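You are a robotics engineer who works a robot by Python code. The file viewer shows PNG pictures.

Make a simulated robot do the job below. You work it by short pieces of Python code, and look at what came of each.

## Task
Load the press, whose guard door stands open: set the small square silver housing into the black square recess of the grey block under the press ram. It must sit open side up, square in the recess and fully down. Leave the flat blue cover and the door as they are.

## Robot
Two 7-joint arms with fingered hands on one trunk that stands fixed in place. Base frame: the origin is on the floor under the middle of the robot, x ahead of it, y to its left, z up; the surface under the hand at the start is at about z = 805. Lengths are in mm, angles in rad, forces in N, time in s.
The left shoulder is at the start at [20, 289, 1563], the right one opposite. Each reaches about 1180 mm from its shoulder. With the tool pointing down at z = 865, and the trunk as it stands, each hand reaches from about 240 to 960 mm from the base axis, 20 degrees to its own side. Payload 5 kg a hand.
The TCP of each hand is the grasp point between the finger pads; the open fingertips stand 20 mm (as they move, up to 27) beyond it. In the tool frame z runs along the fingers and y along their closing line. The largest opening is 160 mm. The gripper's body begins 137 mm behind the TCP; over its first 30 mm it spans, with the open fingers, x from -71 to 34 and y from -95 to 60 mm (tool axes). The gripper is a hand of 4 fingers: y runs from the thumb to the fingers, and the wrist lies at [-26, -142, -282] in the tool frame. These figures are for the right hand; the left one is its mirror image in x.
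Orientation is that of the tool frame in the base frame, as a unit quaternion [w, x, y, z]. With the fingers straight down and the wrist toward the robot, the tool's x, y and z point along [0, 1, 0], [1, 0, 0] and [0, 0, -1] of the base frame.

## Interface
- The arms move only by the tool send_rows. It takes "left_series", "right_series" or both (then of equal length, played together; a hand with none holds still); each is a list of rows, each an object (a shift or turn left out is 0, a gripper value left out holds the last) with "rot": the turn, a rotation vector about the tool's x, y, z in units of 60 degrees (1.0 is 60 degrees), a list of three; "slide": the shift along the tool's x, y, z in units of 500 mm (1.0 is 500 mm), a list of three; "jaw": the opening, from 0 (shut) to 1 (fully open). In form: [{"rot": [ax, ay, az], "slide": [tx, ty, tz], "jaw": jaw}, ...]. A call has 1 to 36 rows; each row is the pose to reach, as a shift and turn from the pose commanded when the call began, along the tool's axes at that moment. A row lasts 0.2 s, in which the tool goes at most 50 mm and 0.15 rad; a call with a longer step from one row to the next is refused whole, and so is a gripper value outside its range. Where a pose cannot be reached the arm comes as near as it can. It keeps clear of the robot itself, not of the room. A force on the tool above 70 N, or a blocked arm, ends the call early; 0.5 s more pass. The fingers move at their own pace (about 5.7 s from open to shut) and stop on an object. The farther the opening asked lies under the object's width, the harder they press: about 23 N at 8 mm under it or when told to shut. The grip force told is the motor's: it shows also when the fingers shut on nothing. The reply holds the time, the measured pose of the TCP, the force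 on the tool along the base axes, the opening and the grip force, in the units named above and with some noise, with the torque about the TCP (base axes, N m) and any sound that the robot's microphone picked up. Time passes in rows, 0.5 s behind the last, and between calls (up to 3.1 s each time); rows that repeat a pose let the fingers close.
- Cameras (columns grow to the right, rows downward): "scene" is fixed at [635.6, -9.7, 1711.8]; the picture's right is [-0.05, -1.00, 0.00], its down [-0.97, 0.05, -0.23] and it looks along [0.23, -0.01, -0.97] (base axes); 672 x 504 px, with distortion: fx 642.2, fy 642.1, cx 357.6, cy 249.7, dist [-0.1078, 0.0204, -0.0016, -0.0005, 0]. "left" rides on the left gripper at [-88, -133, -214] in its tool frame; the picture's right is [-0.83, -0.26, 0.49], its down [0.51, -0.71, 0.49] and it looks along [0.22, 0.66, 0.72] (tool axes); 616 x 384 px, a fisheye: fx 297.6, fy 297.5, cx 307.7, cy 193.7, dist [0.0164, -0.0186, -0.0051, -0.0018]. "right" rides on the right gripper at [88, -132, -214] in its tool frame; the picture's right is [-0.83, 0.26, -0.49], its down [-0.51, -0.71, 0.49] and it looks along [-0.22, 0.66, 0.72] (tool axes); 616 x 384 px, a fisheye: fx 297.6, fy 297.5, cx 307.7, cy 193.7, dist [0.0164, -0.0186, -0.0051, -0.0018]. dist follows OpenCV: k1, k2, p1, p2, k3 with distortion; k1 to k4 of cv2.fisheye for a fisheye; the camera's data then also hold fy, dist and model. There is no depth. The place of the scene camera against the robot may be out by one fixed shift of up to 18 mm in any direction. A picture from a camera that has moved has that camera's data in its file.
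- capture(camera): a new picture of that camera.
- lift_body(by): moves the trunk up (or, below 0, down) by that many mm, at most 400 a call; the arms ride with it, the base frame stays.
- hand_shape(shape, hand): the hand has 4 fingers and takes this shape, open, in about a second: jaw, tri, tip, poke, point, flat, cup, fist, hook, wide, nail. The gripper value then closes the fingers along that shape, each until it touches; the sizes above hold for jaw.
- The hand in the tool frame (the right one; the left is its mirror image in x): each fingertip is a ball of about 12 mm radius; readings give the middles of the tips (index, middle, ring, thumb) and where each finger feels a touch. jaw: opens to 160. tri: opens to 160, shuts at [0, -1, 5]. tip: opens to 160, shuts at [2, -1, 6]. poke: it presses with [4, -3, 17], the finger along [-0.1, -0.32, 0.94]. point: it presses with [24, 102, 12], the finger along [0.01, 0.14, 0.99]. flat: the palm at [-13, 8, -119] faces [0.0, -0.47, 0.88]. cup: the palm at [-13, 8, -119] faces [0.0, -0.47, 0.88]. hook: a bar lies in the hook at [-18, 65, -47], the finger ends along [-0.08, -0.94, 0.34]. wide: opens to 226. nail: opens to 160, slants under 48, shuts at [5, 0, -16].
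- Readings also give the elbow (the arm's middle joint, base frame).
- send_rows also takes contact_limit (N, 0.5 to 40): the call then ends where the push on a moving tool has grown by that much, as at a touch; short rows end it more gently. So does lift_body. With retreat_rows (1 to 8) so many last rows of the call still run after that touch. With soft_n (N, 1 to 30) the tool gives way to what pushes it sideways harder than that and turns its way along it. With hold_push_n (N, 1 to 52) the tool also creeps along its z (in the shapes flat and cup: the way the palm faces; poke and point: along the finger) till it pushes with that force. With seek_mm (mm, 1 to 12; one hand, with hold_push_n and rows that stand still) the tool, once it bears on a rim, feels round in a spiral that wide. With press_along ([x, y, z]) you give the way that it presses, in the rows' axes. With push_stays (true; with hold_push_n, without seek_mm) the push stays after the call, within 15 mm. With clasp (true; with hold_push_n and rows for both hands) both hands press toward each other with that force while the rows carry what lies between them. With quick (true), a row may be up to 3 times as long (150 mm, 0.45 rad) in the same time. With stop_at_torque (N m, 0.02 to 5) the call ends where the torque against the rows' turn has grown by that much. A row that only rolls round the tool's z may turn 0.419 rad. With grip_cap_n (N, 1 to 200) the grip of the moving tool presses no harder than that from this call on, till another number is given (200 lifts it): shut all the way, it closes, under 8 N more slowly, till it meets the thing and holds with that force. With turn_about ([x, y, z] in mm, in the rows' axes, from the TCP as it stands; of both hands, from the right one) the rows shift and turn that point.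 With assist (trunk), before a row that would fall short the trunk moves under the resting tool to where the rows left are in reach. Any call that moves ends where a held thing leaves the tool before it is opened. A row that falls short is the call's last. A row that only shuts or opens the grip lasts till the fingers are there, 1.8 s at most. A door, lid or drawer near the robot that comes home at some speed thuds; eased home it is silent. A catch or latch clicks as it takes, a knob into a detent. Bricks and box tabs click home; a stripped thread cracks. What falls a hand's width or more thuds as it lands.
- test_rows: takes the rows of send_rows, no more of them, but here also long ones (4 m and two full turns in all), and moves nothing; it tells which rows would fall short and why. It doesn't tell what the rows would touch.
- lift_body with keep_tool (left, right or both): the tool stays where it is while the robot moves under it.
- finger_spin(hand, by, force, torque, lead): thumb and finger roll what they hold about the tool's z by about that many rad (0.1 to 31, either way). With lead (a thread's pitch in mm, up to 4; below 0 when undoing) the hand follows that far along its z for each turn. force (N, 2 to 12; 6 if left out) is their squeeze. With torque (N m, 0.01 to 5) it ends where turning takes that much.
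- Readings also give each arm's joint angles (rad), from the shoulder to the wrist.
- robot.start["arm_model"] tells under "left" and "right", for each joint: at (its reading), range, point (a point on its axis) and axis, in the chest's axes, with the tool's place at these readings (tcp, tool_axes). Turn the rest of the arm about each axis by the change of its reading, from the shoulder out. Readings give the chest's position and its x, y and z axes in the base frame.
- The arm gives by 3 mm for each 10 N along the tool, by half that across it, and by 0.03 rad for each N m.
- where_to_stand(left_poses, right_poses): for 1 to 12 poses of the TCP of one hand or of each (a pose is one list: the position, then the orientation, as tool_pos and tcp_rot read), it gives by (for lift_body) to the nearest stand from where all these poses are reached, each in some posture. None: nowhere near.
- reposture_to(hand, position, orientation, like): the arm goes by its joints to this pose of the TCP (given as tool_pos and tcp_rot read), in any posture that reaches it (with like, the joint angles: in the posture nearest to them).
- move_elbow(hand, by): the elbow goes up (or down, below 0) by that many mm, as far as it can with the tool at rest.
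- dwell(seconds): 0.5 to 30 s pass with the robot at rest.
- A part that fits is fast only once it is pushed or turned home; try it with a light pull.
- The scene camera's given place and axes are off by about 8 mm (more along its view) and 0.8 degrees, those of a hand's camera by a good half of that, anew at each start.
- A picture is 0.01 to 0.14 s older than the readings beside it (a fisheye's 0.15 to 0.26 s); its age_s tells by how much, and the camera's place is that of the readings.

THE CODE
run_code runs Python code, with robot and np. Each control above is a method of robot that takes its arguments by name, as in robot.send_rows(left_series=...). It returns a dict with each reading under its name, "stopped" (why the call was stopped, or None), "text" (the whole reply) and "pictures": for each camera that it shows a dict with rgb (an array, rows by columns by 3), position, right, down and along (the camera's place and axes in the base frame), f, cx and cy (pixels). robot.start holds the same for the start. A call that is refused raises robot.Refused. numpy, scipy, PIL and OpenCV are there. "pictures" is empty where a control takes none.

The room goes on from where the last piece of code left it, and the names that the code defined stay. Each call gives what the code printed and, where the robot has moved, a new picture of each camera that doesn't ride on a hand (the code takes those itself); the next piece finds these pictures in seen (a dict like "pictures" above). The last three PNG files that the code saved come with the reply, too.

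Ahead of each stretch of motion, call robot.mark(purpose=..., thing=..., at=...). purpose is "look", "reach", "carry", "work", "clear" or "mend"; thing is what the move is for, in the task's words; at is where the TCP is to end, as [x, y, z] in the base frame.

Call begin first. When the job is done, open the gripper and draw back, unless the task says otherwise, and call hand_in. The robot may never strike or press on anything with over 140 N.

Request:
begin()

```text
The code runs in /workdir/runs/start0.
t: 0.0
left_tool_pos: [651.6, 236.5, 1065.1]
left_tcp_rot: [-0.001, 0.707, 0.707, 0.0]
left_contact_force: [-0.5, 0.4, -0.7]
left_moment: [-0.01, 0.0, 0.03]
left_opening: 159.7
left_grasp_force: 0.1
left_shape: jaw
left_fingertips: [[-11.0, 91.1, 4.7], [19.0, 91.7, 6.3], [47.8, 92.8, 0.2], [-0.3, -92.8, 3.0]]
left_joint angles: [2.101, -0.066, 0.014, 2.004, 0.044, 0.555, 0.026]
left_elbow: [424.6, 258.7, 1758.4]
right_tool_pos: [778.3, -265.0, 1098.1]
right_tcp_rot: [0.0, 0.708, 0.706, 0.0]
right_contact_force: [-0.6, -0.2, 0.8]
right_moment: [-0.01, 0.01, -0.01]
right_opening: 159.9
right_grasp_force: 0.2
right_shape: jaw
right_fingertips: [[10.9, 90.6, 4.8], [-18.9, 91.5, 5.4], [-48.8, 93.1, -0.6], [0.1, -93.4, 2.7]]
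right_joint angles: [2.072, -0.127, -0.129, 1.67, -0.41, 0.274, 0.543]
right_elbow: [424.9, -237.5, 1745.5]
trunk travel left (down, up): [-565.0, 125.0]
chest position: [15.6, 1.2, 1561.3]
chest axes: [[1.0, 0.0, -0.0087], [0.0, 1.0, 0.0], [0.0087, 0.0, 1.0]]
at 0 s; pictures: scene
```

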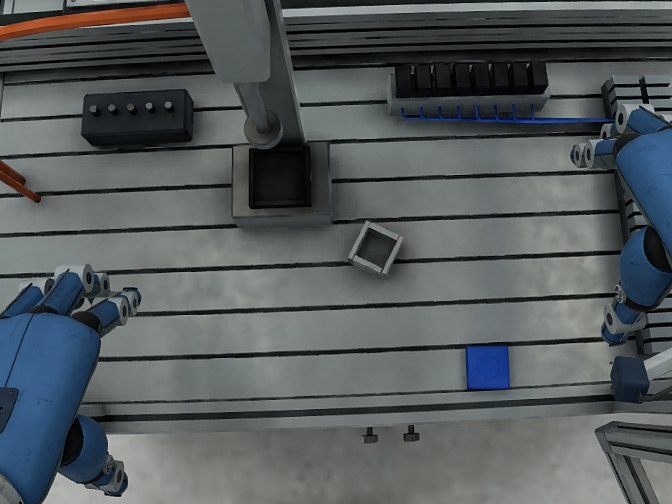

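```python
from PIL import Image
import cv2
print(robot.start.keys())
pics={}
for c in ['scene','left','right']:
    r=robot.capture(camera=c)
    p=r['pictures'][c]; pics[c]=p
    print(c,{k:v for k,v in p.items() if k!='rgb'})
def save(p,name,s=2,box=None):
    im=Image.fromarray(p['rgb'] if isinstance(p,dict) else p)
    if box: im=im.crop(box)
    im.resize((int(im.width*s),int(im.height*s)),Image.BICUBIC).save(name)
save(pics['scene'],'s.png',5,(200,80,440,300))
save(pics['left'],'l.png'); save(pics['right'],'r.png')
print(robot.start['arm_model'])
```

```text
dict_keys(['stopped', 'text', 't', 'left_tool_pos', 'left_tcp_rot', 'left_contact_force', 'left_moment', 'left_opening', 'left_grasp_force', 'left_shape', 'left_fingertips', 'left_joint angles', 'left_elbow', 'right_tool_pos', 'right_tcp_rot', 'right_contact_force', 'right_moment', 'right_opening', 'right_grasp_force', 'right_shape', 'right_fingertips', 'right_joint angles', 'right_elbow', 'trunk travel left (down, up)', 'chest position', 'chest axes', 'pictures', 'arm_model'])
scene {'position': array([ 635.6,   -9.7, 1711.8]), 'right': array([-0.0499, -0.9988,  0.    ]), 'down': array([-0.973 ,  0.0486, -0.2256]), 'along': array([ 0.2253, -0.0113, -0.9742]), 'f': 642.2, 'cx': 357.6, 'cy': 249.7, 'fy': 642.1, 'dist': array([-0.1078,  0.0204, -0.0016, -0.0005,  0.    ]), 'model': 'radial', 'age_s': 0.055}
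left {'position': array([ 518.2,  148.1, 1278.5]), 'right': array([-0.2597, -0.8336, -0.4875]), 'down': array([-0.7093,  0.5072, -0.4895]), 'along': array([ 0.6553,  0.2186, -0.723 ]), 'f': 297.6, 'cx': 307.7, 'cy': 193.7, 'fy': 297.5, 'dist': array([ 0.0164, -0.0186, -0.0051, -0.0018]), 'model': 'fisheye', 'age_s': 0.253}
right {'position': array([ 645.5, -177.5, 1311.3]), 'right': array([ 0.2572, -0.8344,  0.4876]), 'down': array([-0.711 , -0.5051, -0.4892]), 'along': array([ 0.6544, -0.2208, -0.7232]), 'f': 297.6, 'cx': 307.7, 'cy': 193.7, 'fy': 297.5, 'dist': array([ 0.0164, -0.0186, -0.0051, -0.0018]), 'model': 'fisheye', 'age_s': 0.234}
{'left': {'at': [2.10155, -0.06562, 0.01466, 2.00381, 0.04311, 0.55571, 0.0267], 'range': [[-1.15192, 2.96706], [-0.40143, 2.56563], [-2.56563, 2.56563], [0.03491, 2.51327], [-2.86234, 2.86234], [-2.00713, 2.00713], [-3.00197, 3.00197]], 'point': [[6.4, 208.3, 1.0], [6.4, 289.1, 1.0], [121.2, 280.3, 69.8], [407.0, 259.3, 200.5], [455.4, 258.9, 72.8], [485.2, 262.9, -206.3], [519.0, 262.9, -249.7]], 'axis': [[0.0, -1.0, 0.0], [-0.5137, 0.0, 0.858], [-0.8561, 0.0656, -0.5126], [0.0638, 0.9977, 0.021], [-0.1062, -0.0141, 0.9942], [-0.0211, -0.9996, -0.0165], [-0.6147, 0.0, 0.7888]], 'slides': [False, False, False, False, False, False, False], 'tcp': [632.2, 236.5, -485.9], 'tool_axes': [[0.0, 1.0, 0.0001], [0.9999, 0.0, 0.0162], [0.0162, 0.0001, -0.9999]]}, 'right': {'at': [2.0724, -0.12689, -0.12968, 1.67063, -0.4105, 0.27314, 0.5421], 'range': [[-1.15192, 2.96706], [-0.40143, 2.56563], [-2.56563, 2.56563], [0.03491, 2.51327], [-2.86234, 2.86234], [-2.00713, 2.00713], [-3.00197, 3.00197]], 'point': [[6.4, -208.2, 1.0], [6.4, -289.0, 1.0], [122.5, -272.0, 66.0], [410.7, -236.9, 188.0], [496.4, -251.5, 82.7], [611.5, -290.9, -170.3], [645.3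, -290.9, -213.6]], 'axis': [[0.0, -1.0, 0.0], [0.4885, 0.0, -0.8726], [0.8656, 0.1265, 0.4846], [-0.0463, 0.9836, -0.1741], [0.4099, -0.1402, -0.9013], [0.4059, -0.8568, 0.3179], [0.6151, -0.0012, -0.7884]], 'slides': [False, False, False, False, False, False, False], 'tcp': [758.6, -264.8, -449.8], 'tool_axes': [[0.0011, 1.0, -0.0006], [0.9999, -0.0011, 0.0167], [0.0167, -0.0006, -0.9999]]}}
at 0 s; pictures: s.png, l.png, r.png
```

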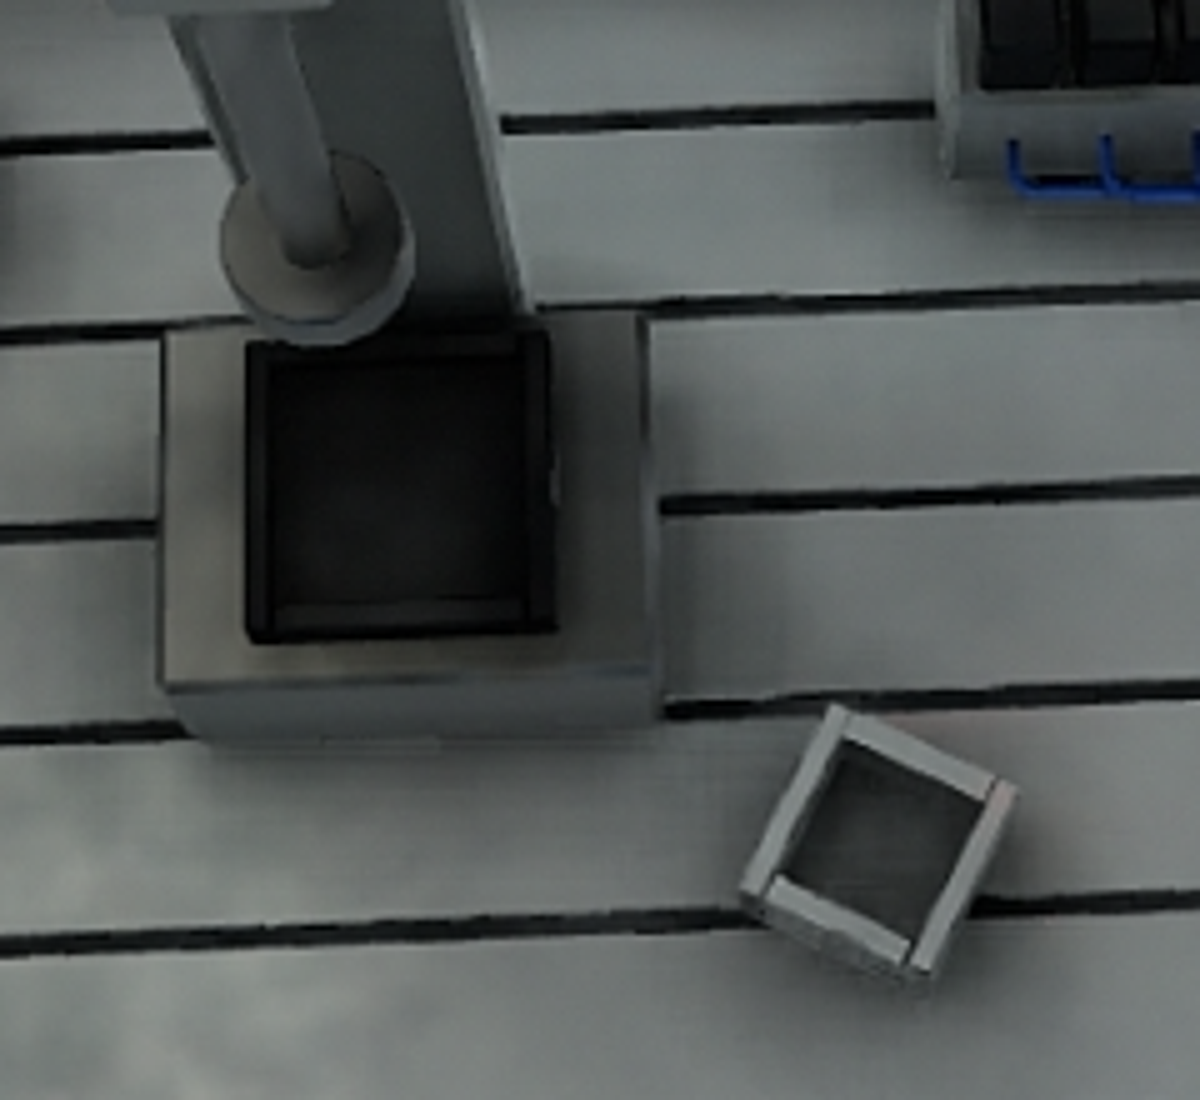

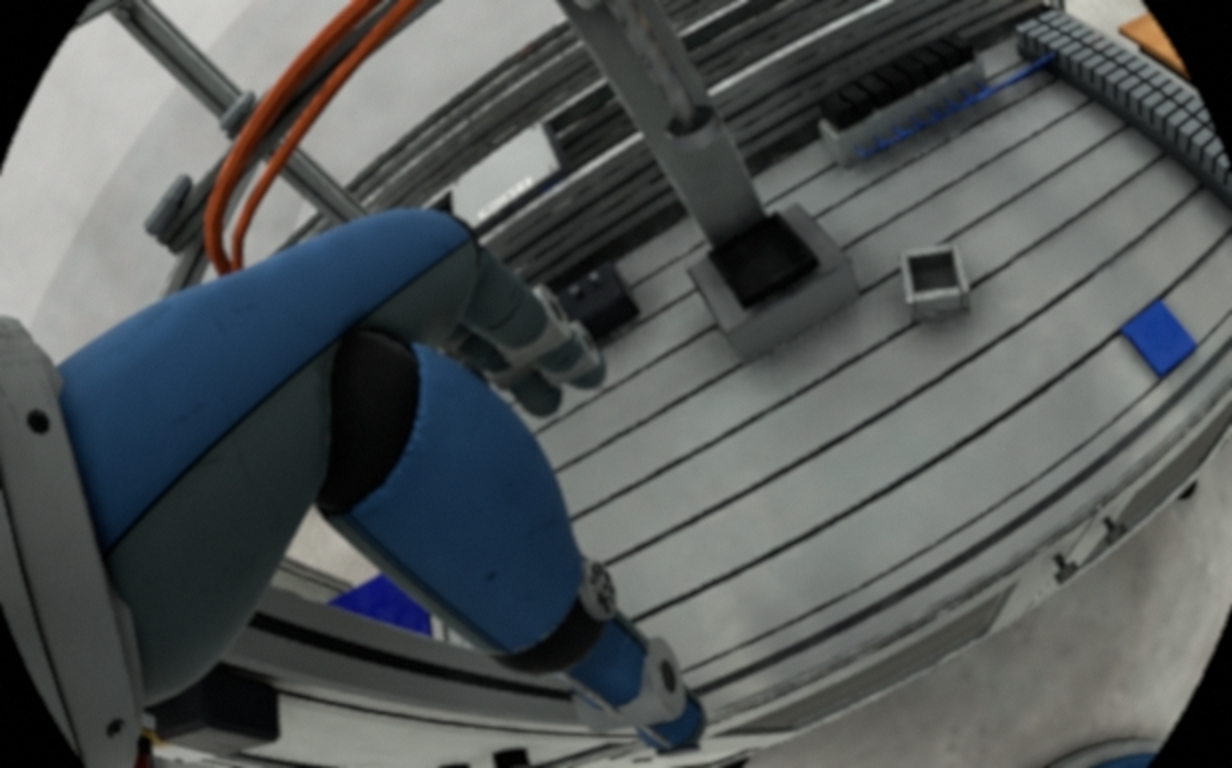

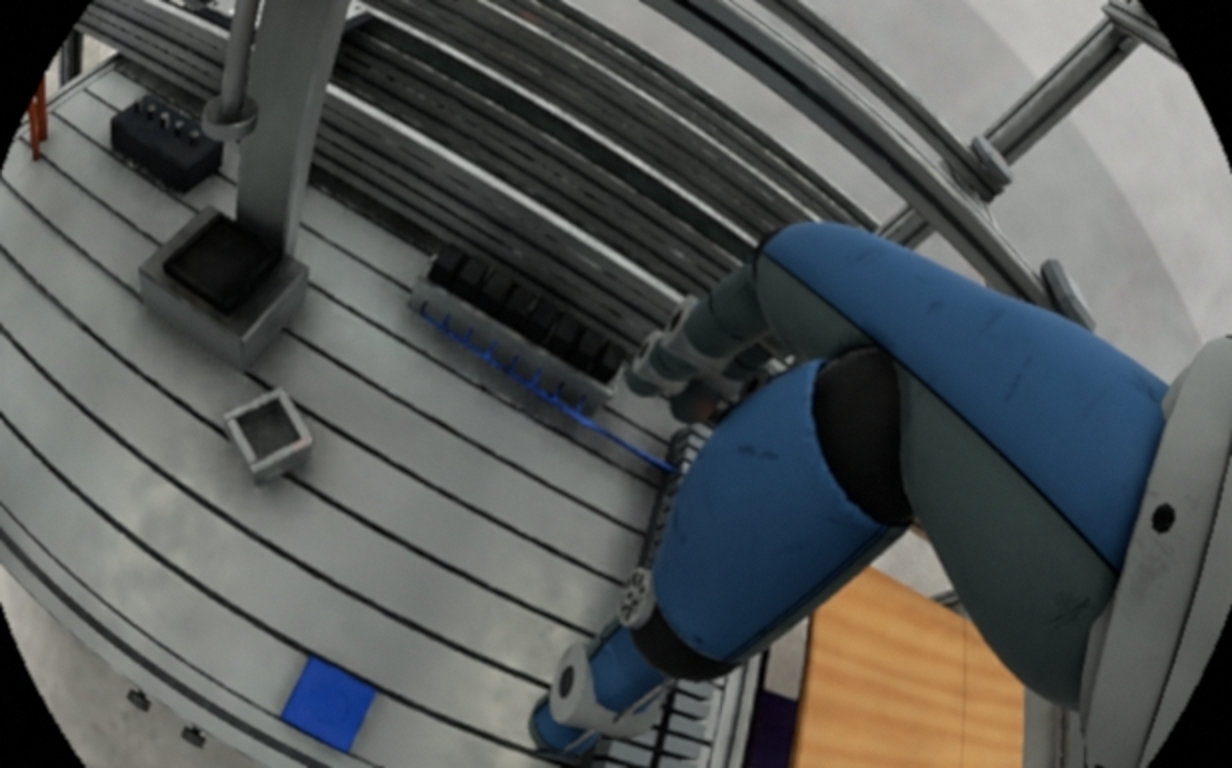

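```python
def cap(c,n=8):
    ims=[];ps=[]
    for i in range(n):
        p=robot.capture(camera=c)['pictures'][c]; ims.append(p['rgb'].astype(float)); ps.append(p)
    q=dict(p); q['rgb']=np.clip(np.mean(ims,0),0,255).astype(np.uint8); q['f32']=np.mean(ims,0)
    for k in ['position','right','down','along']: q[k]=np.mean([x[k] for x in ps],0)
    return q
def Rc(p):
    M=np.array([p['right'],p['down'],p['along']]).T
    u,s,vt=np.linalg.svd(M); return u@vt
def K(p): return np.array([[p['f'],0,p['cx']],[0,p['fy'],p['cy']],[0,0,1.]])
def ray(p,uv):
    uv=np.array(uv,float).reshape(-1,1,2)
    if p['model']=='fisheye': n=cv2.fisheye.undistortPoints(uv,K(p),np.array(p['dist']))
    else: n=cv2.undistortPoints(uv,K(p),np.array(p['dist']))
    n=n.reshape(-1,2); d=np.c_[n,np.ones(len(n))]@Rc(p).T
    return d/np.linalg.norm(d,axis=1,keepdims=True)
def proj(p,X):
    X=np.array(X,float).reshape(-1,3); Y=(X-p['position'])@Rc(p)
    if p['model']=='fisheye':
        r=np.hypot(Y[:,0],Y[:,1]); th=np.arctan2(r,Y[:,2]); k=p['dist']
        td=th*(1+k[0]*th**2+k[1]*th**4+k[2]*th**6+k[3]*th**8)
        return np.c_[p['f']*td*Y[:,0]/r+p['cx'],p['fy']*td*Y[:,1]/r+p['cy']]
    return cv2.projectPoints(Y,np.zeros(3),np.zeros(3),K(p),np.array(p['dist']))[0].reshape(-1,2)
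def onz(p,uv,z):
    d=ray(p,uv); t=(z-p['position'][2])/d[:,2]; return p['position']+d*t[:,None]
def tri(obs):
    A=np.zeros((3,3));b=np.zeros(3)
    for p,uv in obs:
        d=ray(p,uv)[0]; M=np.eye(3)-np.outer(d,d); A+=M; b+=M@p['position']
    X=np.linalg.solve(A,b); return X,[np.round(proj(p,X)[0]-uv,1) for p,uv in obs]
from PIL import ImageDraw
def zoom(p,name,box,s,gamma=0.7,pts=None,lines=None,grid=10):
    a=p['f32'] if 'f32' in p else p['rgb'].astype(float)
    a=a[box[1]:box[3],box[0]:box[2]]
    a=cv2.resize(a,None,fx=s,fy=s,interpolation=cv2.INTER_CUBIC)
    a=np.clip(a/np.percentile(a,99.8),0,1)**gamma*255
    im=Image.fromarray(a.astype(np.uint8)); d=ImageDraw.Draw(im)
    T=lambda u,v:((u-box[0]+.5)*s,(v-box[1]+.5)*s)
    if grid:
        for u in range(-(-box[0]//grid)*grid,box[2],grid):
            x=T(u,0)[0]; d.line([x,0,x,8],fill='yellow'); d.text((x+2,8),str(u),fill='yellow')
        for v in range(-(-box[1]//grid)*grid,box[3],grid):
            y=T(0,v)[1]; d.line([0,y,8,y],fill='yellow'); d.text((10,y-4),str(v),fill='yellow')
    if pts is not None:
        for u,v in pts:
            x,y=T(u,v); d.ellipse([x-2,y-2,x+2,y+2],fill='red')
    if lines is not None:
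        for L in lines: d.line([T(*q) for q in L],fill='lime')
    im.save(name)
P0={c:cap(c) for c in ['scene','left','right']}
print(robot.capture(camera='scene')['text'][:300])
zoom(P0['scene'],'s.png',(220,90,420,290),6)
zoom(P0['left'],'l.png',(320,40,500,190),7)
zoom(P0['right'],'r.png',(50,30,180,250),6)
```

```text
taken
at 0 s; pictures: s.png, l.png, r.png
```

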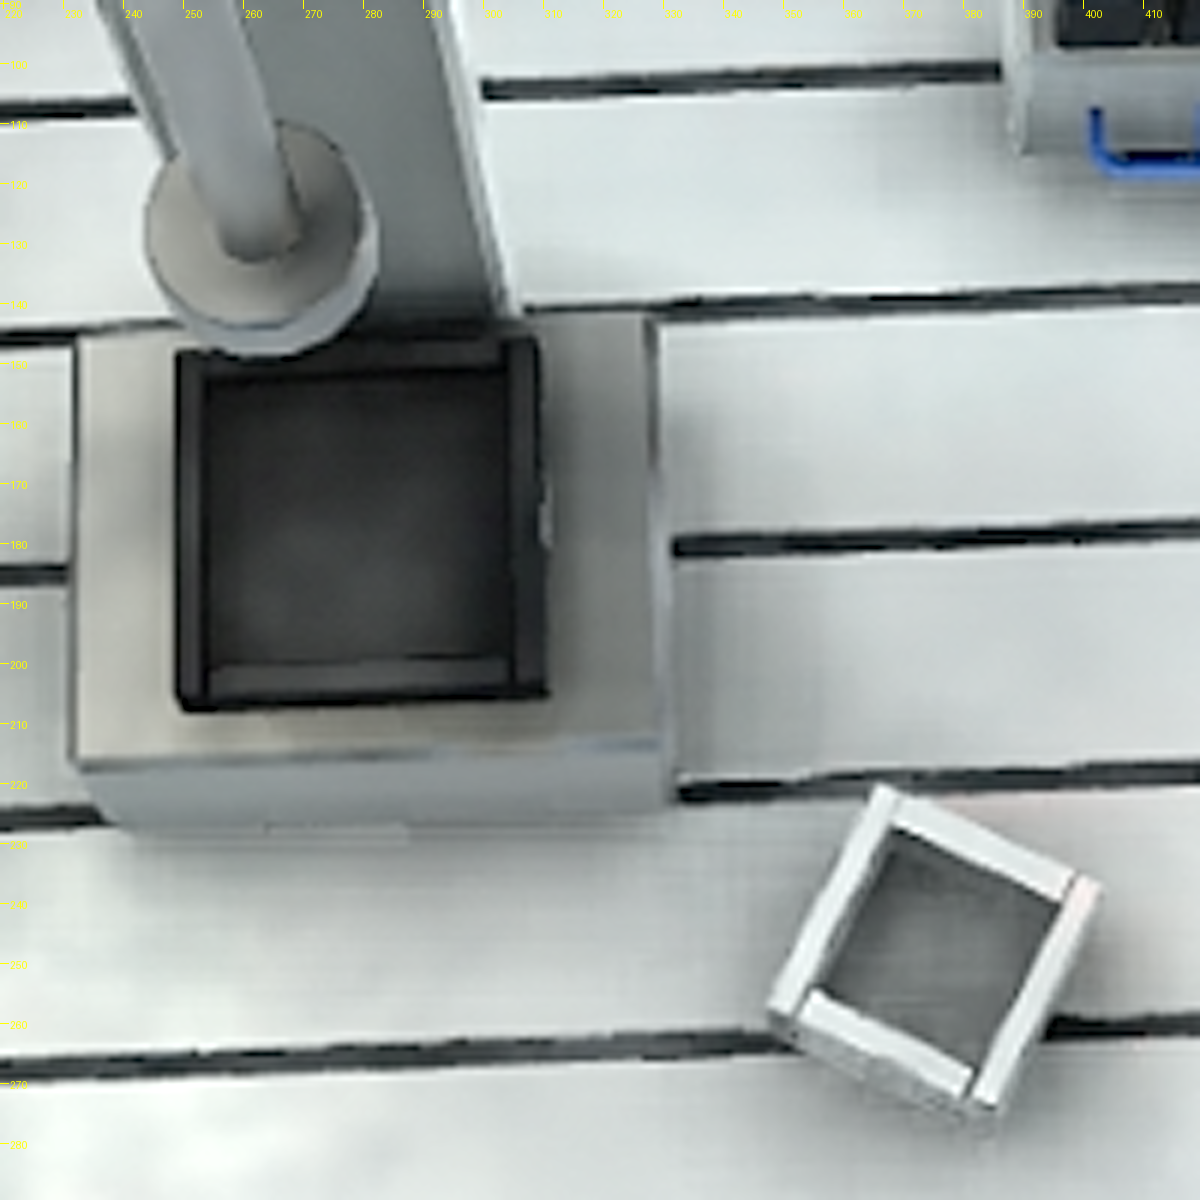

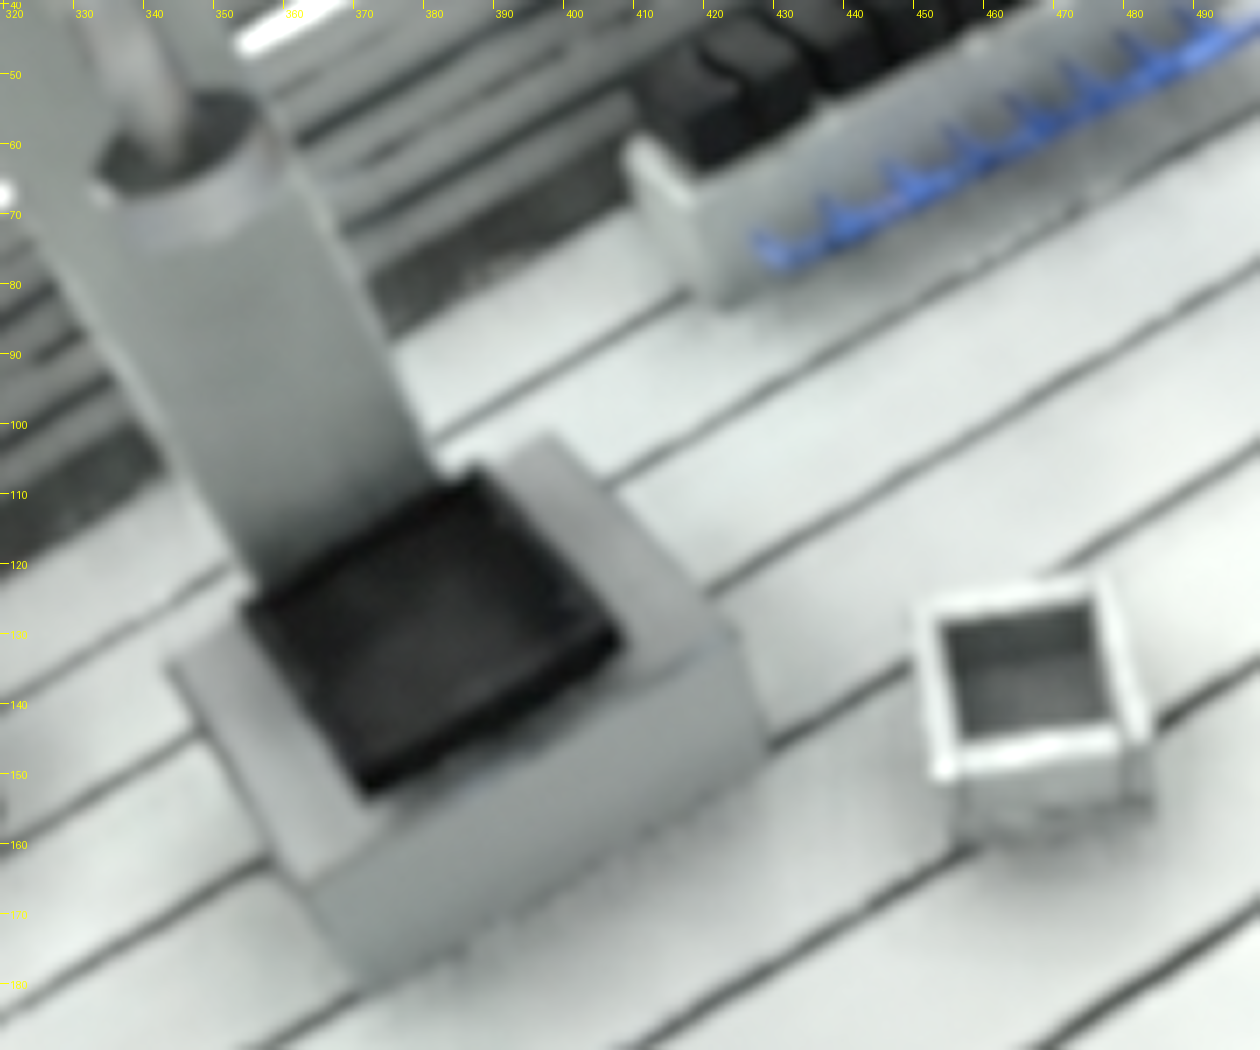

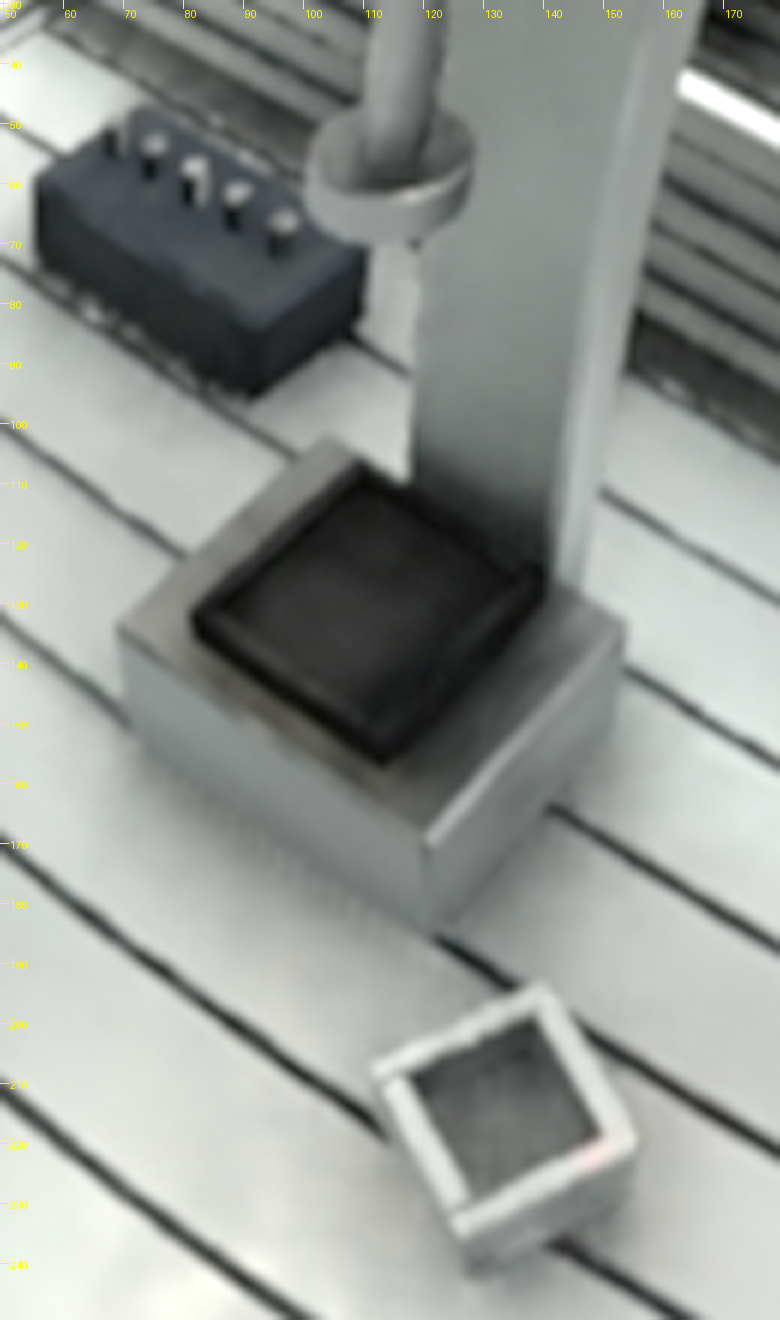

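```python
np.set_printoptions(suppress=True,precision=2,linewidth=150)
Z=lambda b,s:(lambda x,y:np.array([b[0]+x/s-.5,b[1]+y/s-.5]))
zs,zl,zr=Z((220,90),6),Z((320,40),7),Z((50,30),6)
C={'hA':[(877,784),(915,603),(542,982)],'hB':[(1105,884),(1108,575),(638,1140)],'hC':[(996,1110),(1152,738),(460,1238)],'hD':[(766,1006),(935,780),(370,1068)],
'bFL':[(75,335),(165,660),(328,435)],'bFR':[(655,312),(550,430),(627,625)],'bNR':[(665,748),(738,632),(428,845)],'bNL':[(75,770),(305,890),(117,628)],
'b0NR':[(675,805),(772,755),(430,930)],'b0NL':[(120,830),(368,990),(130,725)],
'rFL':[(176,352),(240,605),(360,458)],'rFR':[(535,335),(478,462),(548,570)],'rNR':[(543,680),(620,625),(380,740)],'rNL':[(177,695),(362,778),(192,612)],
'ram':[(255,222),(178,143),(390,150)],'h0C':[(992,1135),(1155,810),(472,1275)]}
OBS={k:[zs(*v[0]),zl(*v[1]),zr(*v[2])] for k,v in C.items()}
for k,v in OBS.items():
    X,e=tri(list(zip([P0['scene'],P0['left'],P0['right']],v)))
    X2,e2=tri(list(zip([P0['left'],P0['right']],v[1:])))
    print(k,X,e,X2,e2)
zoom(P0['scene'],'s.png',(0,0,672,504),2,grid=50)
zoom(P0['left'],'l.png',(220,0,420,100),6)
zoom(P0['right'],'r.png',(0,0,616,384),2,grid=50)
```

```text
hA [879.98 -33.83 830.83] [array([0.3, 1.3]), array([0.5, 0.8]), array([ 0.9, -1.9])] [877.69 -33.92 832.79] [array([1.1, 0.8]), array([ 0.2, -1.5])]
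hB [854.4  -85.34 828.01] [array([-0.6,  0.8]), array([1.1, 0.7]), array([ 0.8, -1.7])] [853.15 -84.7  829.14] [array([1.2, 0.8]), array([ 0.2, -1.6])]
hC [800.26 -57.54 830.61] [array([0.4, 1.2]), array([1. , 1.1]), array([ 0.7, -2.5])] [798.75 -57.67 832.  ] [array([1.6, 1.1]), array([ 0.2, -2.1])]
hD [829.    -4.9  825.78] [array([0.2, 1. ]), array([1., 1.]), array([ 0.7, -2.1])] [827.53  -5.03 827.12] [array([1.4, 1. ]), array([ 0.2, -1.8])]
bFL [996.32 154.9  849.73] [array([-1.1,  1.2]), array([1.7, 1.1]), array([ 1.3, -2.3])] [993.85 155.13 851.26] [array([1.7, 1.3]), array([ 0.4, -2.2])]
bFR [995.36  15.78 849.49] [array([-1.3,  0.9]), array([1.5, 0.9]), array([ 1.2, -1.9])] [993.45  16.69 850.72] [array([1.5, 1.1]), array([ 0.4, -2. ])]
bNR [887.4   16.25 849.34] [array([-0.3,  0.3]), array([1.3, 0.9]), array([ 0.6, -1.8])] [886.86  16.47 849.74] [array([1.3, 1. ]), array([ 0.3, -1.8])]
bNL [888.35 154.59 849.15] [array([-0.6,  0.9]), array([1.7, 1.1]), array([ 0.9, -2.2])] [887.02 154.73 850.09] [array([1.7, 1.3]), array([ 0.4, -2.2])]
b0NR [888.27  17.   796.28] [array([-1. ,  0.3]), array([1. , 0.3]), array([ 0.6, -0.8])] [887.91  17.79 796.48] [array([0.7, 0.5]), array([ 0.1, -0.9])]
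b0NL [886.45 153.84 800.64] [array([-1.3,  1.1]), array([1.6, 0.6]), array([ 1. , -1.8])] [885.12 154.65 801.47] [array([1.4, 1.1]), array([ 0.3, -1.8])]
rFL [984.45 127.72 863.97] [array([-0.7,  1.4]), array([1.3, 1. ]), array([ 1.3, -2.2])] [981.4  127.59 865.94] [array([1.5, 1.2]), array([ 0.4, -2. ])]
rFR [985.16  43.69 863.76] [array([-1.2,  0.8]), array([1.2, 0.6]), array([ 1. , -1.4])] [983.57  44.48 864.72] [array([1.1, 0.8]), array([ 0.3, -1.4])]
rNR [899.95  44.15 863.61] [array([-1.,  1.]), array([1.1, 0.6]), array([ 1.1, -1.5])] [898.3   44.75 864.74] [array([1.1, 0.8]), array([ 0.2, -1.5])]
rNL [900.   127.02 864.2 ] [array([0.1, 1.3]), array([0.8, 1. ]), array([ 1., -2.])] [897.46 126.31 866.16] [array([1.3, 1. ]), array([ 0.3, -1.7])]
ram [ 941.21   85.47 1032.4 ] [array([-1. ,  1.1]), array([1.8, 1.3]), array([ 1.5, -2.6])] [ 939.48   85.84 1033.03] [array([1.9, 1.5]), array([ 0.6, -2.5])]
h0C [801.68 -58.34 797.42] [array([0.6, 0.3]), array([1., 1.]), array([ 0.1, -1.9])] [801.31 -58.76 797.78] [array([1.2, 0.9]), array([ 0.2, -1.7])]
at 0 s; pictures: s.png, l.png, r.png
```

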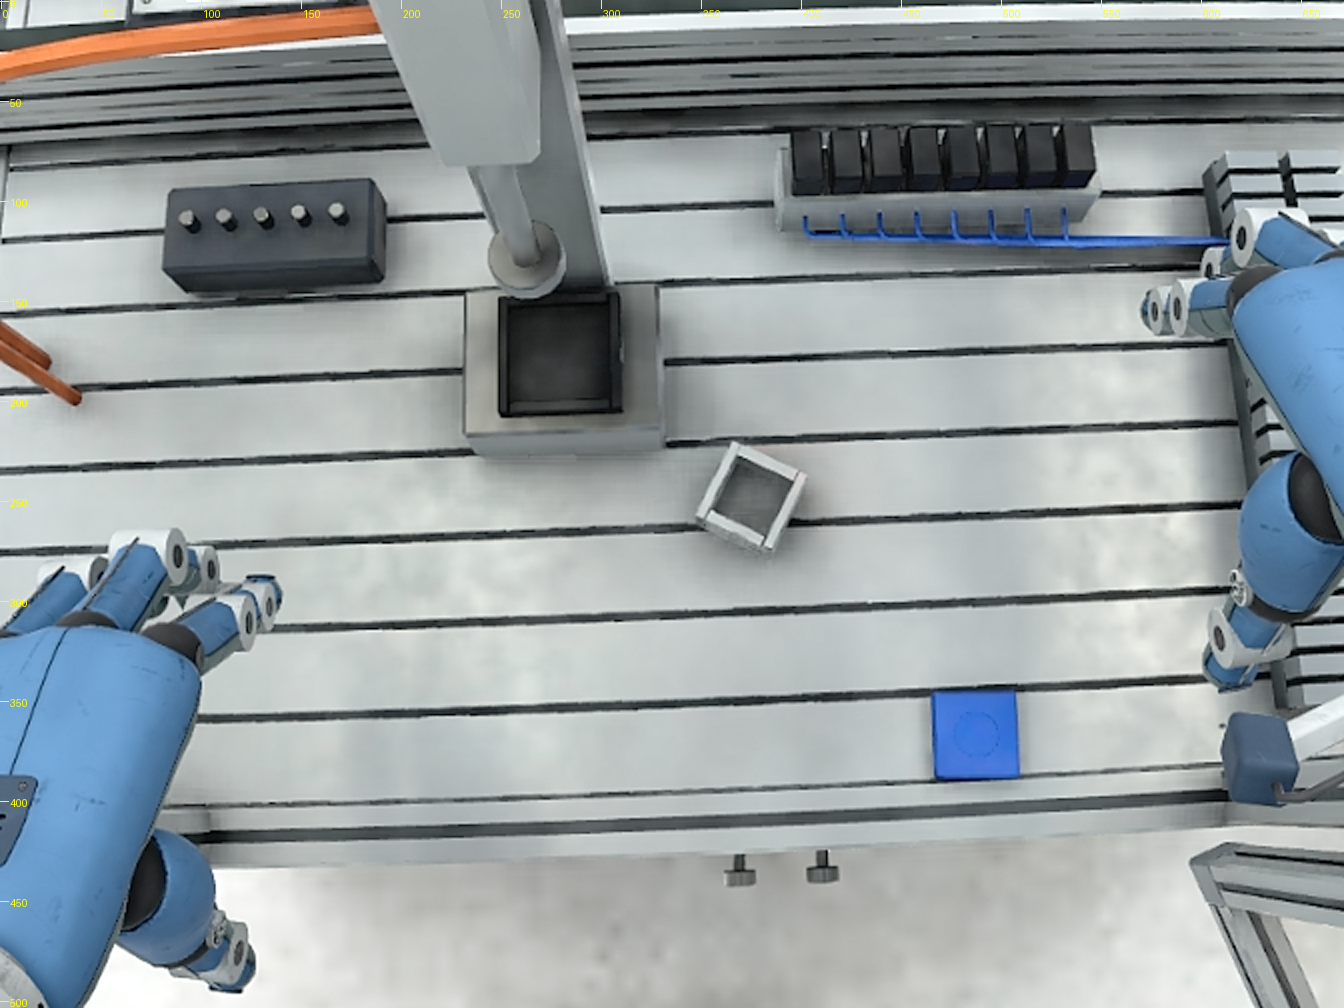

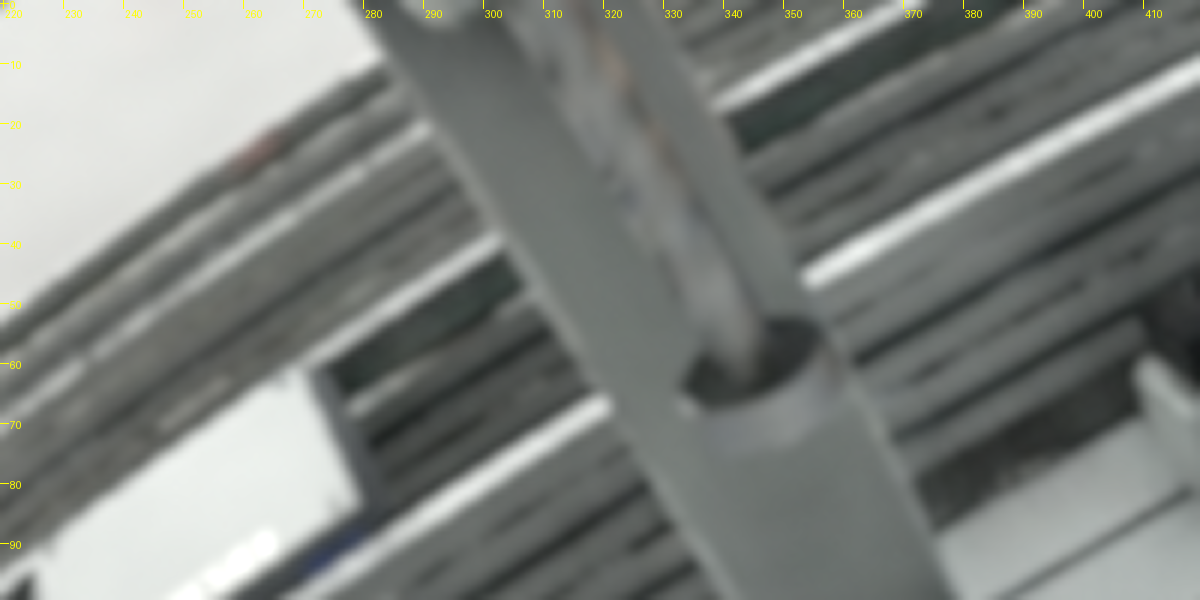

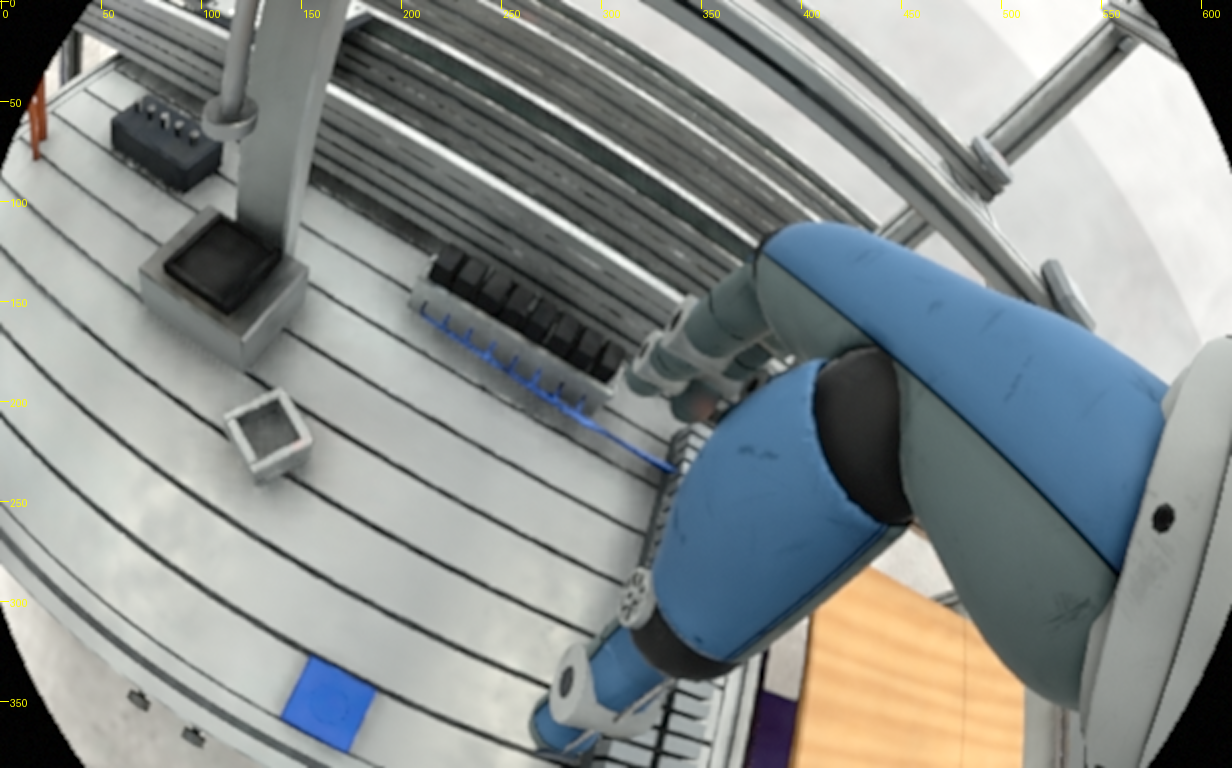

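```python
from scipy.spatial.transform import Rotation as Rot, Slerp
def q2R(q): return Rot.from_quat([q[1],q[2],q[3],q[0]]).as_matrix()
def R2q(R):
    q=Rot.from_matrix(R).as_quat(); return [q[3],q[0],q[1],q[2]]
def Rtool(th,yaw,sy):
    th=np.radians(th); z=np.array([np.sin(th),0,-np.cos(th)]); y=np.array([0,sy,0.]); x=np.cross(y,z)
    return Rot.from_euler('z',yaw,degrees=True).as_matrix()@np.array([x,y,z]).T
for hand,sy,th in [('left',1,35),('left',1,45),('left',-1,55),('right',1,55),('right',-1,40)]:
    poses=[[841,-45,830]+R2q(Rtool(th,-28,sy)),[942,85,905]+R2q(Rtool(th,0,sy)),[942,85,880]+R2q(Rtool(th,0,sy))]
    poses=[[float(v) for v in p] for p in poses]
    r=robot.where_to_stand(**{hand+'_poses':poses}); print(hand,sy,th,r['text'])
S,L,Rr=P0['scene'],P0['left'],P0['right']
def vline(obs):
    A=[];b=[]
    for p,uv in obs:
        d=ray(p,uv)[0]; n=np.array([-d[1],d[0]]); n/=np.linalg.norm(n); A.append(n); b.append(n@p['position'][:2])
    return np.linalg.lstsq(np.array(A),np.array(b),rcond=None)[0]
print('col front right',vline([(S,zs(470,150)),(L,zl(400,380)),(Rr,zr(575,380))]))
print('col front left',vline([(S,zs(130,70)),(L,zl(180,450)),(Rr,zr(415,380))]))
print('head front bottom',[onz(S,[(222,82),(266,81)],z) for z in (1100,1150,1200)])
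print('table front',onz(S,[(110,432),(610,412),(110,405),(610,385)],802))
print('door',onz(S,[(597,430),(625,504)],810))
print('left post',onz(L,[(290,350),(250,335)],802), 'cable',onz(S,[(38,200)],802))
```

```text
left 1 35 by: -400.0
left 1 45 by: -400.0
left -1 55 by: -500.0
right 1 55 by: -400.0
right -1 40 by: None
col front right [998.38  52.49]
col front left [999.74 118.97]
head front bottom [array([[ 965.19,  116.77, 1100.  ],
       [ 963.56,   70.25, 1100.  ]]), array([[ 938.25,  106.44, 1150.  ],
       [ 936.76,   63.71, 1150.  ]]), array([[ 911.32,   96.1 , 1200.  ],
       [ 909.96,   57.18, 1200.  ]])]
table front [[ 601.67  338.35  802.  ]
 [ 593.84 -363.26  802.  ]
 [ 638.97  338.91  802.  ]
 [ 631.26 -367.71  802.  ]]
door [[ 571.09 -338.77  810.  ]
 [ 468.88 -367.63  810.  ]]
left post [[646.38 425.23 802.  ]
 [704.54 507.44 802.  ]] cable [[947.39 461.54 802.  ]]
at 0 s; pictures: scene
```

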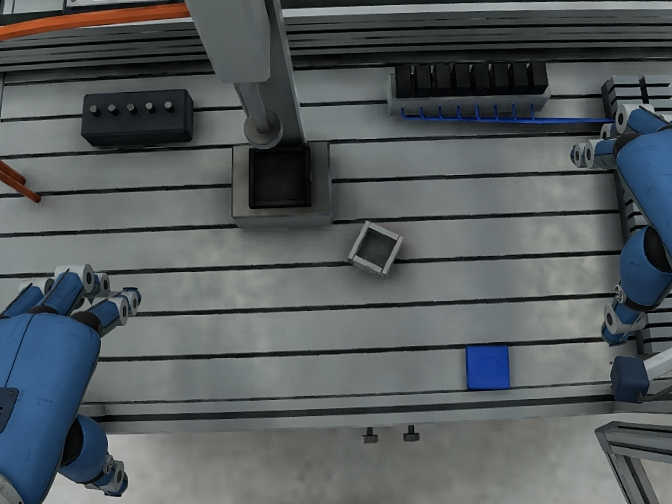

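```python
from scipy.optimize import least_squares
AM=robot.start['arm_model']
CH=np.array(robot.start['chest position']); CA=np.array(robot.start['chest axes']).T
def fk(hand,q,ch=CH,ca=CA):
    m=AM[hand]; R=np.eye(3); t=np.zeros(3); pts=[]
    for i in range(7):
        p=np.array(m['point'][i]); a=np.array(m['axis'][i]); a=a/np.linalg.norm(a)
        pts.append(R@p+t)
        Ri=Rot.from_rotvec(a*(q[i]-m['at'][i])).as_matrix()
        t=R@(p-Ri@p)+t; R=R@Ri
    T=np.array(m['tool_axes']).T
    return ch+ca@(R@np.array(m['tcp'])+t), ca@R@T, ch+np.array(pts)@ca.T
for h in ['left','right']: print(fk(h,robot.start[h+'_joint angles']))
def ik(hand,P,R,q0,ch,w=2.0):
    lo,hi=np.array(AM[hand]['range']).T
    def f(q):
        p,Rr_,_=fk(hand,q,ch)
        return np.r_[p-P,300*Rot.from_matrix(Rr_@R.T).as_rotvec(),w*(q-q0)]
    s=least_squares(f,np.clip(q0,lo+.02,hi-.02),bounds=(lo+.01,hi-.01))
    return s.x,np.linalg.norm(s.fun[:6])
def follow(hand,q,way,ch,n=8):
    P,R,_=fk(hand,q,ch); out=[]
    for P1,R1 in way:
        sl=Slerp([0,1],Rot.from_matrix([R,R1]))
        for s in np.linspace(0,1,n+1)[1:]:
            q,e=ik(hand,P+(np.array(P1)-P)*s,sl(s).as_matrix(),q,ch)
        P,R=np.array(P1,float),R1; out.append((q,e,fk(hand,q,ch)[2]))
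    return out
for hand,sy,th in [('left',1,40),('left',-1,55),('right',1,55)]:
  for dz in [-150,-250,-330,-400]:
    ch=CH+[0,0,dz]
    o=follow(hand,np.array(robot.start[hand+'_joint angles']),[(robot.start[hand+'_tool_pos'],q2R(robot.start[hand+'_tcp_rot'])),([841,-45,830],Rtool(th,-28,sy)),([942,85,880],Rtool(th,0,sy))],ch,5)
    print(hand,sy,th,dz)
    for q,e,pts in o: print('   ',q,round(e,1),'elbow',pts[3].round(),'wrist',pts[5].round())
```

```text
(array([ 643.01,  238.24, 1069.39]), array([[-0.  ,  1.  ,  0.01],
       [ 1.  ,  0.  ,  0.  ],
       [ 0.  ,  0.01, -1.  ]]), array([[  22.01,  209.5 , 1562.24],
       [  22.01,  290.3 , 1562.24],
       [ 137.44,  281.45, 1629.98],
       [ 424.44,  260.35, 1758.03],
       [ 471.64,  260.05, 1629.88],
       [ 498.82,  264.27, 1350.5 ],
       [ 532.18,  264.33, 1306.76]]))
(array([ 770.7 , -262.8 , 1104.91]), array([[ 0.  ,  1.  ,  0.01],
       [ 1.  , -0.  ,  0.  ],
       [ 0.  ,  0.01, -1.  ]]), array([[  22.01, -207.  , 1562.24],
       [  22.01, -287.8 , 1562.24],
       [ 138.7 , -270.79, 1626.19],
       [ 428.  , -235.63, 1745.56],
       [ 512.81, -250.12, 1639.52],
       [ 625.76, -289.32, 1385.51],
       [ 659.23, -289.26, 1341.94]]))
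left 1 40 -150
    [ 2.42 -0.06  0.03  2.09  0.04  0.31  0.02] 0.0 elbow [ 341.  261. 1726.] wrist [ 510.  263. 1347.]
    [ 1.52 -0.39  0.31  1.04  1.15  0.89  0.2 ] 0.0 elbow [ 429.  110. 1359.] wrist [ 596.  -76. 1029.]
    [ 1.22 -0.38  0.46  0.17  1.49  1.14 -0.35] 1.7 elbow [ 396.  111. 1241.] wrist [ 739.  -56. 1080.]
left 1 40 -250
    [ 2.63 -0.06  0.03  2.1   0.04  0.11  0.02] 0.0 elbow [ 270.  263. 1685.] wrist [ 510.  263. 1347.]
    [ 1.77 -0.39  0.36  1.25  1.23  0.88  0.21] 0.0 elbow [ 429.  109. 1360.] wrist [ 596.  -76. 1029.]
    [ 1.59 -0.31  0.43  0.7   1.58  1.17 -0.15] 0.0 elbow [ 444.  141. 1290.] wrist [ 741.  -57. 1079.]
left 1 40 -330
    [ 2.78 -0.05  0.03  2.06  0.04 -0.07  0.02] 0.0 elbow [ 213.  265. 1637.] wrist [ 510.  263. 1347.]
    [ 1.95 -0.39  0.39  1.37  1.32  0.85  0.17] 0.0 elbow [ 414.  108. 1352.] wrist [ 596.  -76. 1029.]
    [ 1.77 -0.3   0.43  0.85  1.67  1.17 -0.16] 0.0 elbow [ 443.  144. 1285.] wrist [ 741.  -57. 1079.]
left 1 40 -400
    [ 2.88 -0.05  0.03  2.    0.04 -0.23  0.02] 0.0 elbow [ 170.  266. 1585.] wrist [ 510.  263. 1347.]
    [ 2.09 -0.39  0.41  1.43  1.43  0.81  0.1 ] 0.0 elbow [ 391.  107. 1339.] wrist [ 596.  -76. 1029.]
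    [ 1.9  -0.3   0.41  0.91  1.77  1.17 -0.21] 0.0 elbow [ 432.  144. 1269.] wrist [ 741.  -57. 1079.]
left -1 55 -150
    [ 2.42 -0.06  0.03  2.09  0.04  0.31  0.02] 0.0 elbow [ 341.  261. 1726.] wrist [ 510.  263. 1347.]
    [ 1.45 -0.29 -0.33  0.87 -1.18  1.05 -0.44] 0.0 elbow [ 447.  174. 1327.] wrist [ 717.  182. 1013.]
    [ 1.57 -0.22 -0.26  1.   -0.86  0.8  -0.48] 0.0 elbow [ 460.  200. 1380.] wrist [ 726.  227. 1063.]
left -1 55 -250
    [ 2.63 -0.06  0.03  2.1   0.04  0.11  0.02] 0.0 elbow [ 270.  263. 1685.] wrist [ 510.  263. 1347.]
    [ 1.7  -0.25 -0.15  1.13 -1.3   1.02 -0.49] 0.0 elbow [ 457.  183. 1336.] wrist [ 717.  182. 1013.]
    [ 1.8  -0.18 -0.13  1.2  -0.96  0.77 -0.5 ] 0.0 elbow [ 459.  214. 1380.] wrist [ 726.  227. 1063.]
left -1 55 -330
    [ 2.78 -0.05  0.03  2.06  0.04 -0.07  0.02] 0.0 elbow [ 213.  265. 1637.] wrist [ 510.  263. 1347.]
    [ 1.87 -0.18 -0.    1.26 -1.43  0.94 -0.47] 0.0 elbow [ 452.  210. 1331.] wrist [ 717.  182. 1013.]
    [ 1.96 -0.11 -0.01  1.3  -1.08  0.68 -0.49] 0.0 elbow [ 446.  241. 1369.] wrist [ 726.  227. 1063.]
left -1 55 -400
    [ 2.88 -0.05  0.03  2.    0.04 -0.23  0.02] 0.0 elbow [ 170.  266. 1585.] wrist [ 510.  263. 1347.]
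    [ 2.   -0.09  0.13  1.33 -1.57  0.85 -0.41] 0.0 elbow [ 441.  245. 1316.] wrist [ 717.  182. 1013.]
    [ 2.08 -0.03  0.11  1.35 -1.21  0.57 -0.45] 0.0 elbow [ 430.  275. 1349.] wrist [ 726.  227. 1063.]
right 1 55 -150
    [ 2.33 -0.01 -0.02  1.72 -0.5   0.03  0.51] 0.0 elbow [ 369. -284. 1697.] wrist [ 636. -291. 1380.]
    [ 1.62 -0.39 -0.01  1.32  0.15  0.8  -1.19] 0.0 elbow [ 437. -118. 1398.] wrist [ 584.  -69. 1013.]
    [ 1.51 -0.28  0.06  0.8  -0.9   0.48 -0.62] 0.0 elbow [ 448. -160. 1352.] wrist [ 726.  -57. 1063.]
right 1 55 -250
    [ 2.49  0.07  0.06  1.71 -0.52 -0.16  0.46] 0.0 elbow [ 320. -317. 1646.] wrist [ 636. -291. 1380.]
    [ 1.85 -0.39  0.06  1.52  0.15  0.78 -1.17] 0.0 elbow [ 428. -115. 1394.] wrist [ 584.  -69. 1013.]
    [ 1.73 -0.19  0.28  1.04 -0.91  0.4  -0.78] 0.0 elbow [ 459. -195. 1349.] wrist [ 726.  -57. 1063.]
right 1 55 -330
    [ 2.59  0.12  0.11  1.66 -0.5  -0.32  0.41] 0.0 elbow [ 284. -338. 1593.] wrist [ 636. -291. 1380.]
    [ 2.03 -0.39  0.11  1.63  0.14  0.72 -1.15] 0.0 elbow [ 406. -114. 1385.] wrist [ 584.  -69. 1013.]
    [ 1.84 -0.07  0.48  1.15 -0.9   0.28 -0.94] 0.0 elbow [ 459. -239. 1322.] wrist [ 726.  -57. 1063.]
right 1 55 -400
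    [ 2.66  0.15  0.16  1.59 -0.48 -0.47  0.36] 0.0 elbow [ 258. -351. 1538.] wrist [ 636. -291. 1380.]
    [ 2.18 -0.39  0.13  1.7   0.13  0.65 -1.11] 0.0 elbow [ 379. -113. 1371.] wrist [ 584.  -69. 1013.]
    [ 1.92  0.01  0.62  1.21 -0.81  0.16 -1.12] 0.0 elbow [ 452. -272. 1288.] wrist [ 726.  -57. 1063.]
at 0 s; pictures: none, as the robot has not moved
```

```python
robot.mark(purpose='reach',thing='small square silver housing',at=[841,-45,830])
r=robot.hand_shape(shape='tip',hand='left'); print(r['text'])
P1={c:cap(c,4) for c in ['scene','left','right']}
zoom(P1['left'],'l.png',(0,0,616,384),2,grid=50)
zoom(P1['scene'],'s.png',(0,240,200,504),4,grid=20)
```

```text
t: 0.9
left_tool_pos: [650.0, 236.7, 1064.0]
left_tcp_rot: [-0.001, 0.707, 0.708, 0.0]
left_contact_force: [-0.2, -0.8, -0.2]
left_moment: [0.01, -0.03, 0.01]
left_opening: 150.4
left_grasp_force: 0.1
left_shape: tip
left_fingertips: [[-1.2, 90.6, 3.3], [16.2, -4.8, -66.2], [44.6, -10.7, -84.2], [-0.3, -92.8, 3.0]]
left_joint angles: [2.103, -0.068, 0.014, 2.005, 0.045, 0.553, 0.026]
left_elbow: [421.3, 259.3, 1761.2]
right_tool_pos: [777.9, -265.3, 1098.4]
right_tcp_rot: [-0.001, 0.708, 0.706, -0.001]
right_contact_force: [-0.7, 0.3, 0.7]
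right_moment: [-0.01, 0.03, -0.01]
right_opening: 159.9
right_grasp_force: 0.0
right_shape: jaw
right_fingertips: [[10.9, 90.6, 4.8], [-18.9, 91.5, 5.4], [-48.8, 93.1, -0.6], [0.1, -93.4, 2.7]]
right_joint angles: [2.073, -0.126, -0.129, 1.67, -0.412, 0.271, 0.543]
right_elbow: [428.3, -235.1, 1748.5]
trunk travel left (down, up): [-565.0, 125.0]
chest position: [13.6, -0.5, 1562.9]
chest axes: [[1.0, 0.0, -0.0086], [0.0, 1.0, 0.0001], [0.0086, -0.0001, 1.0]]
at 1 s; pictures: scene, l.png, s.png
```

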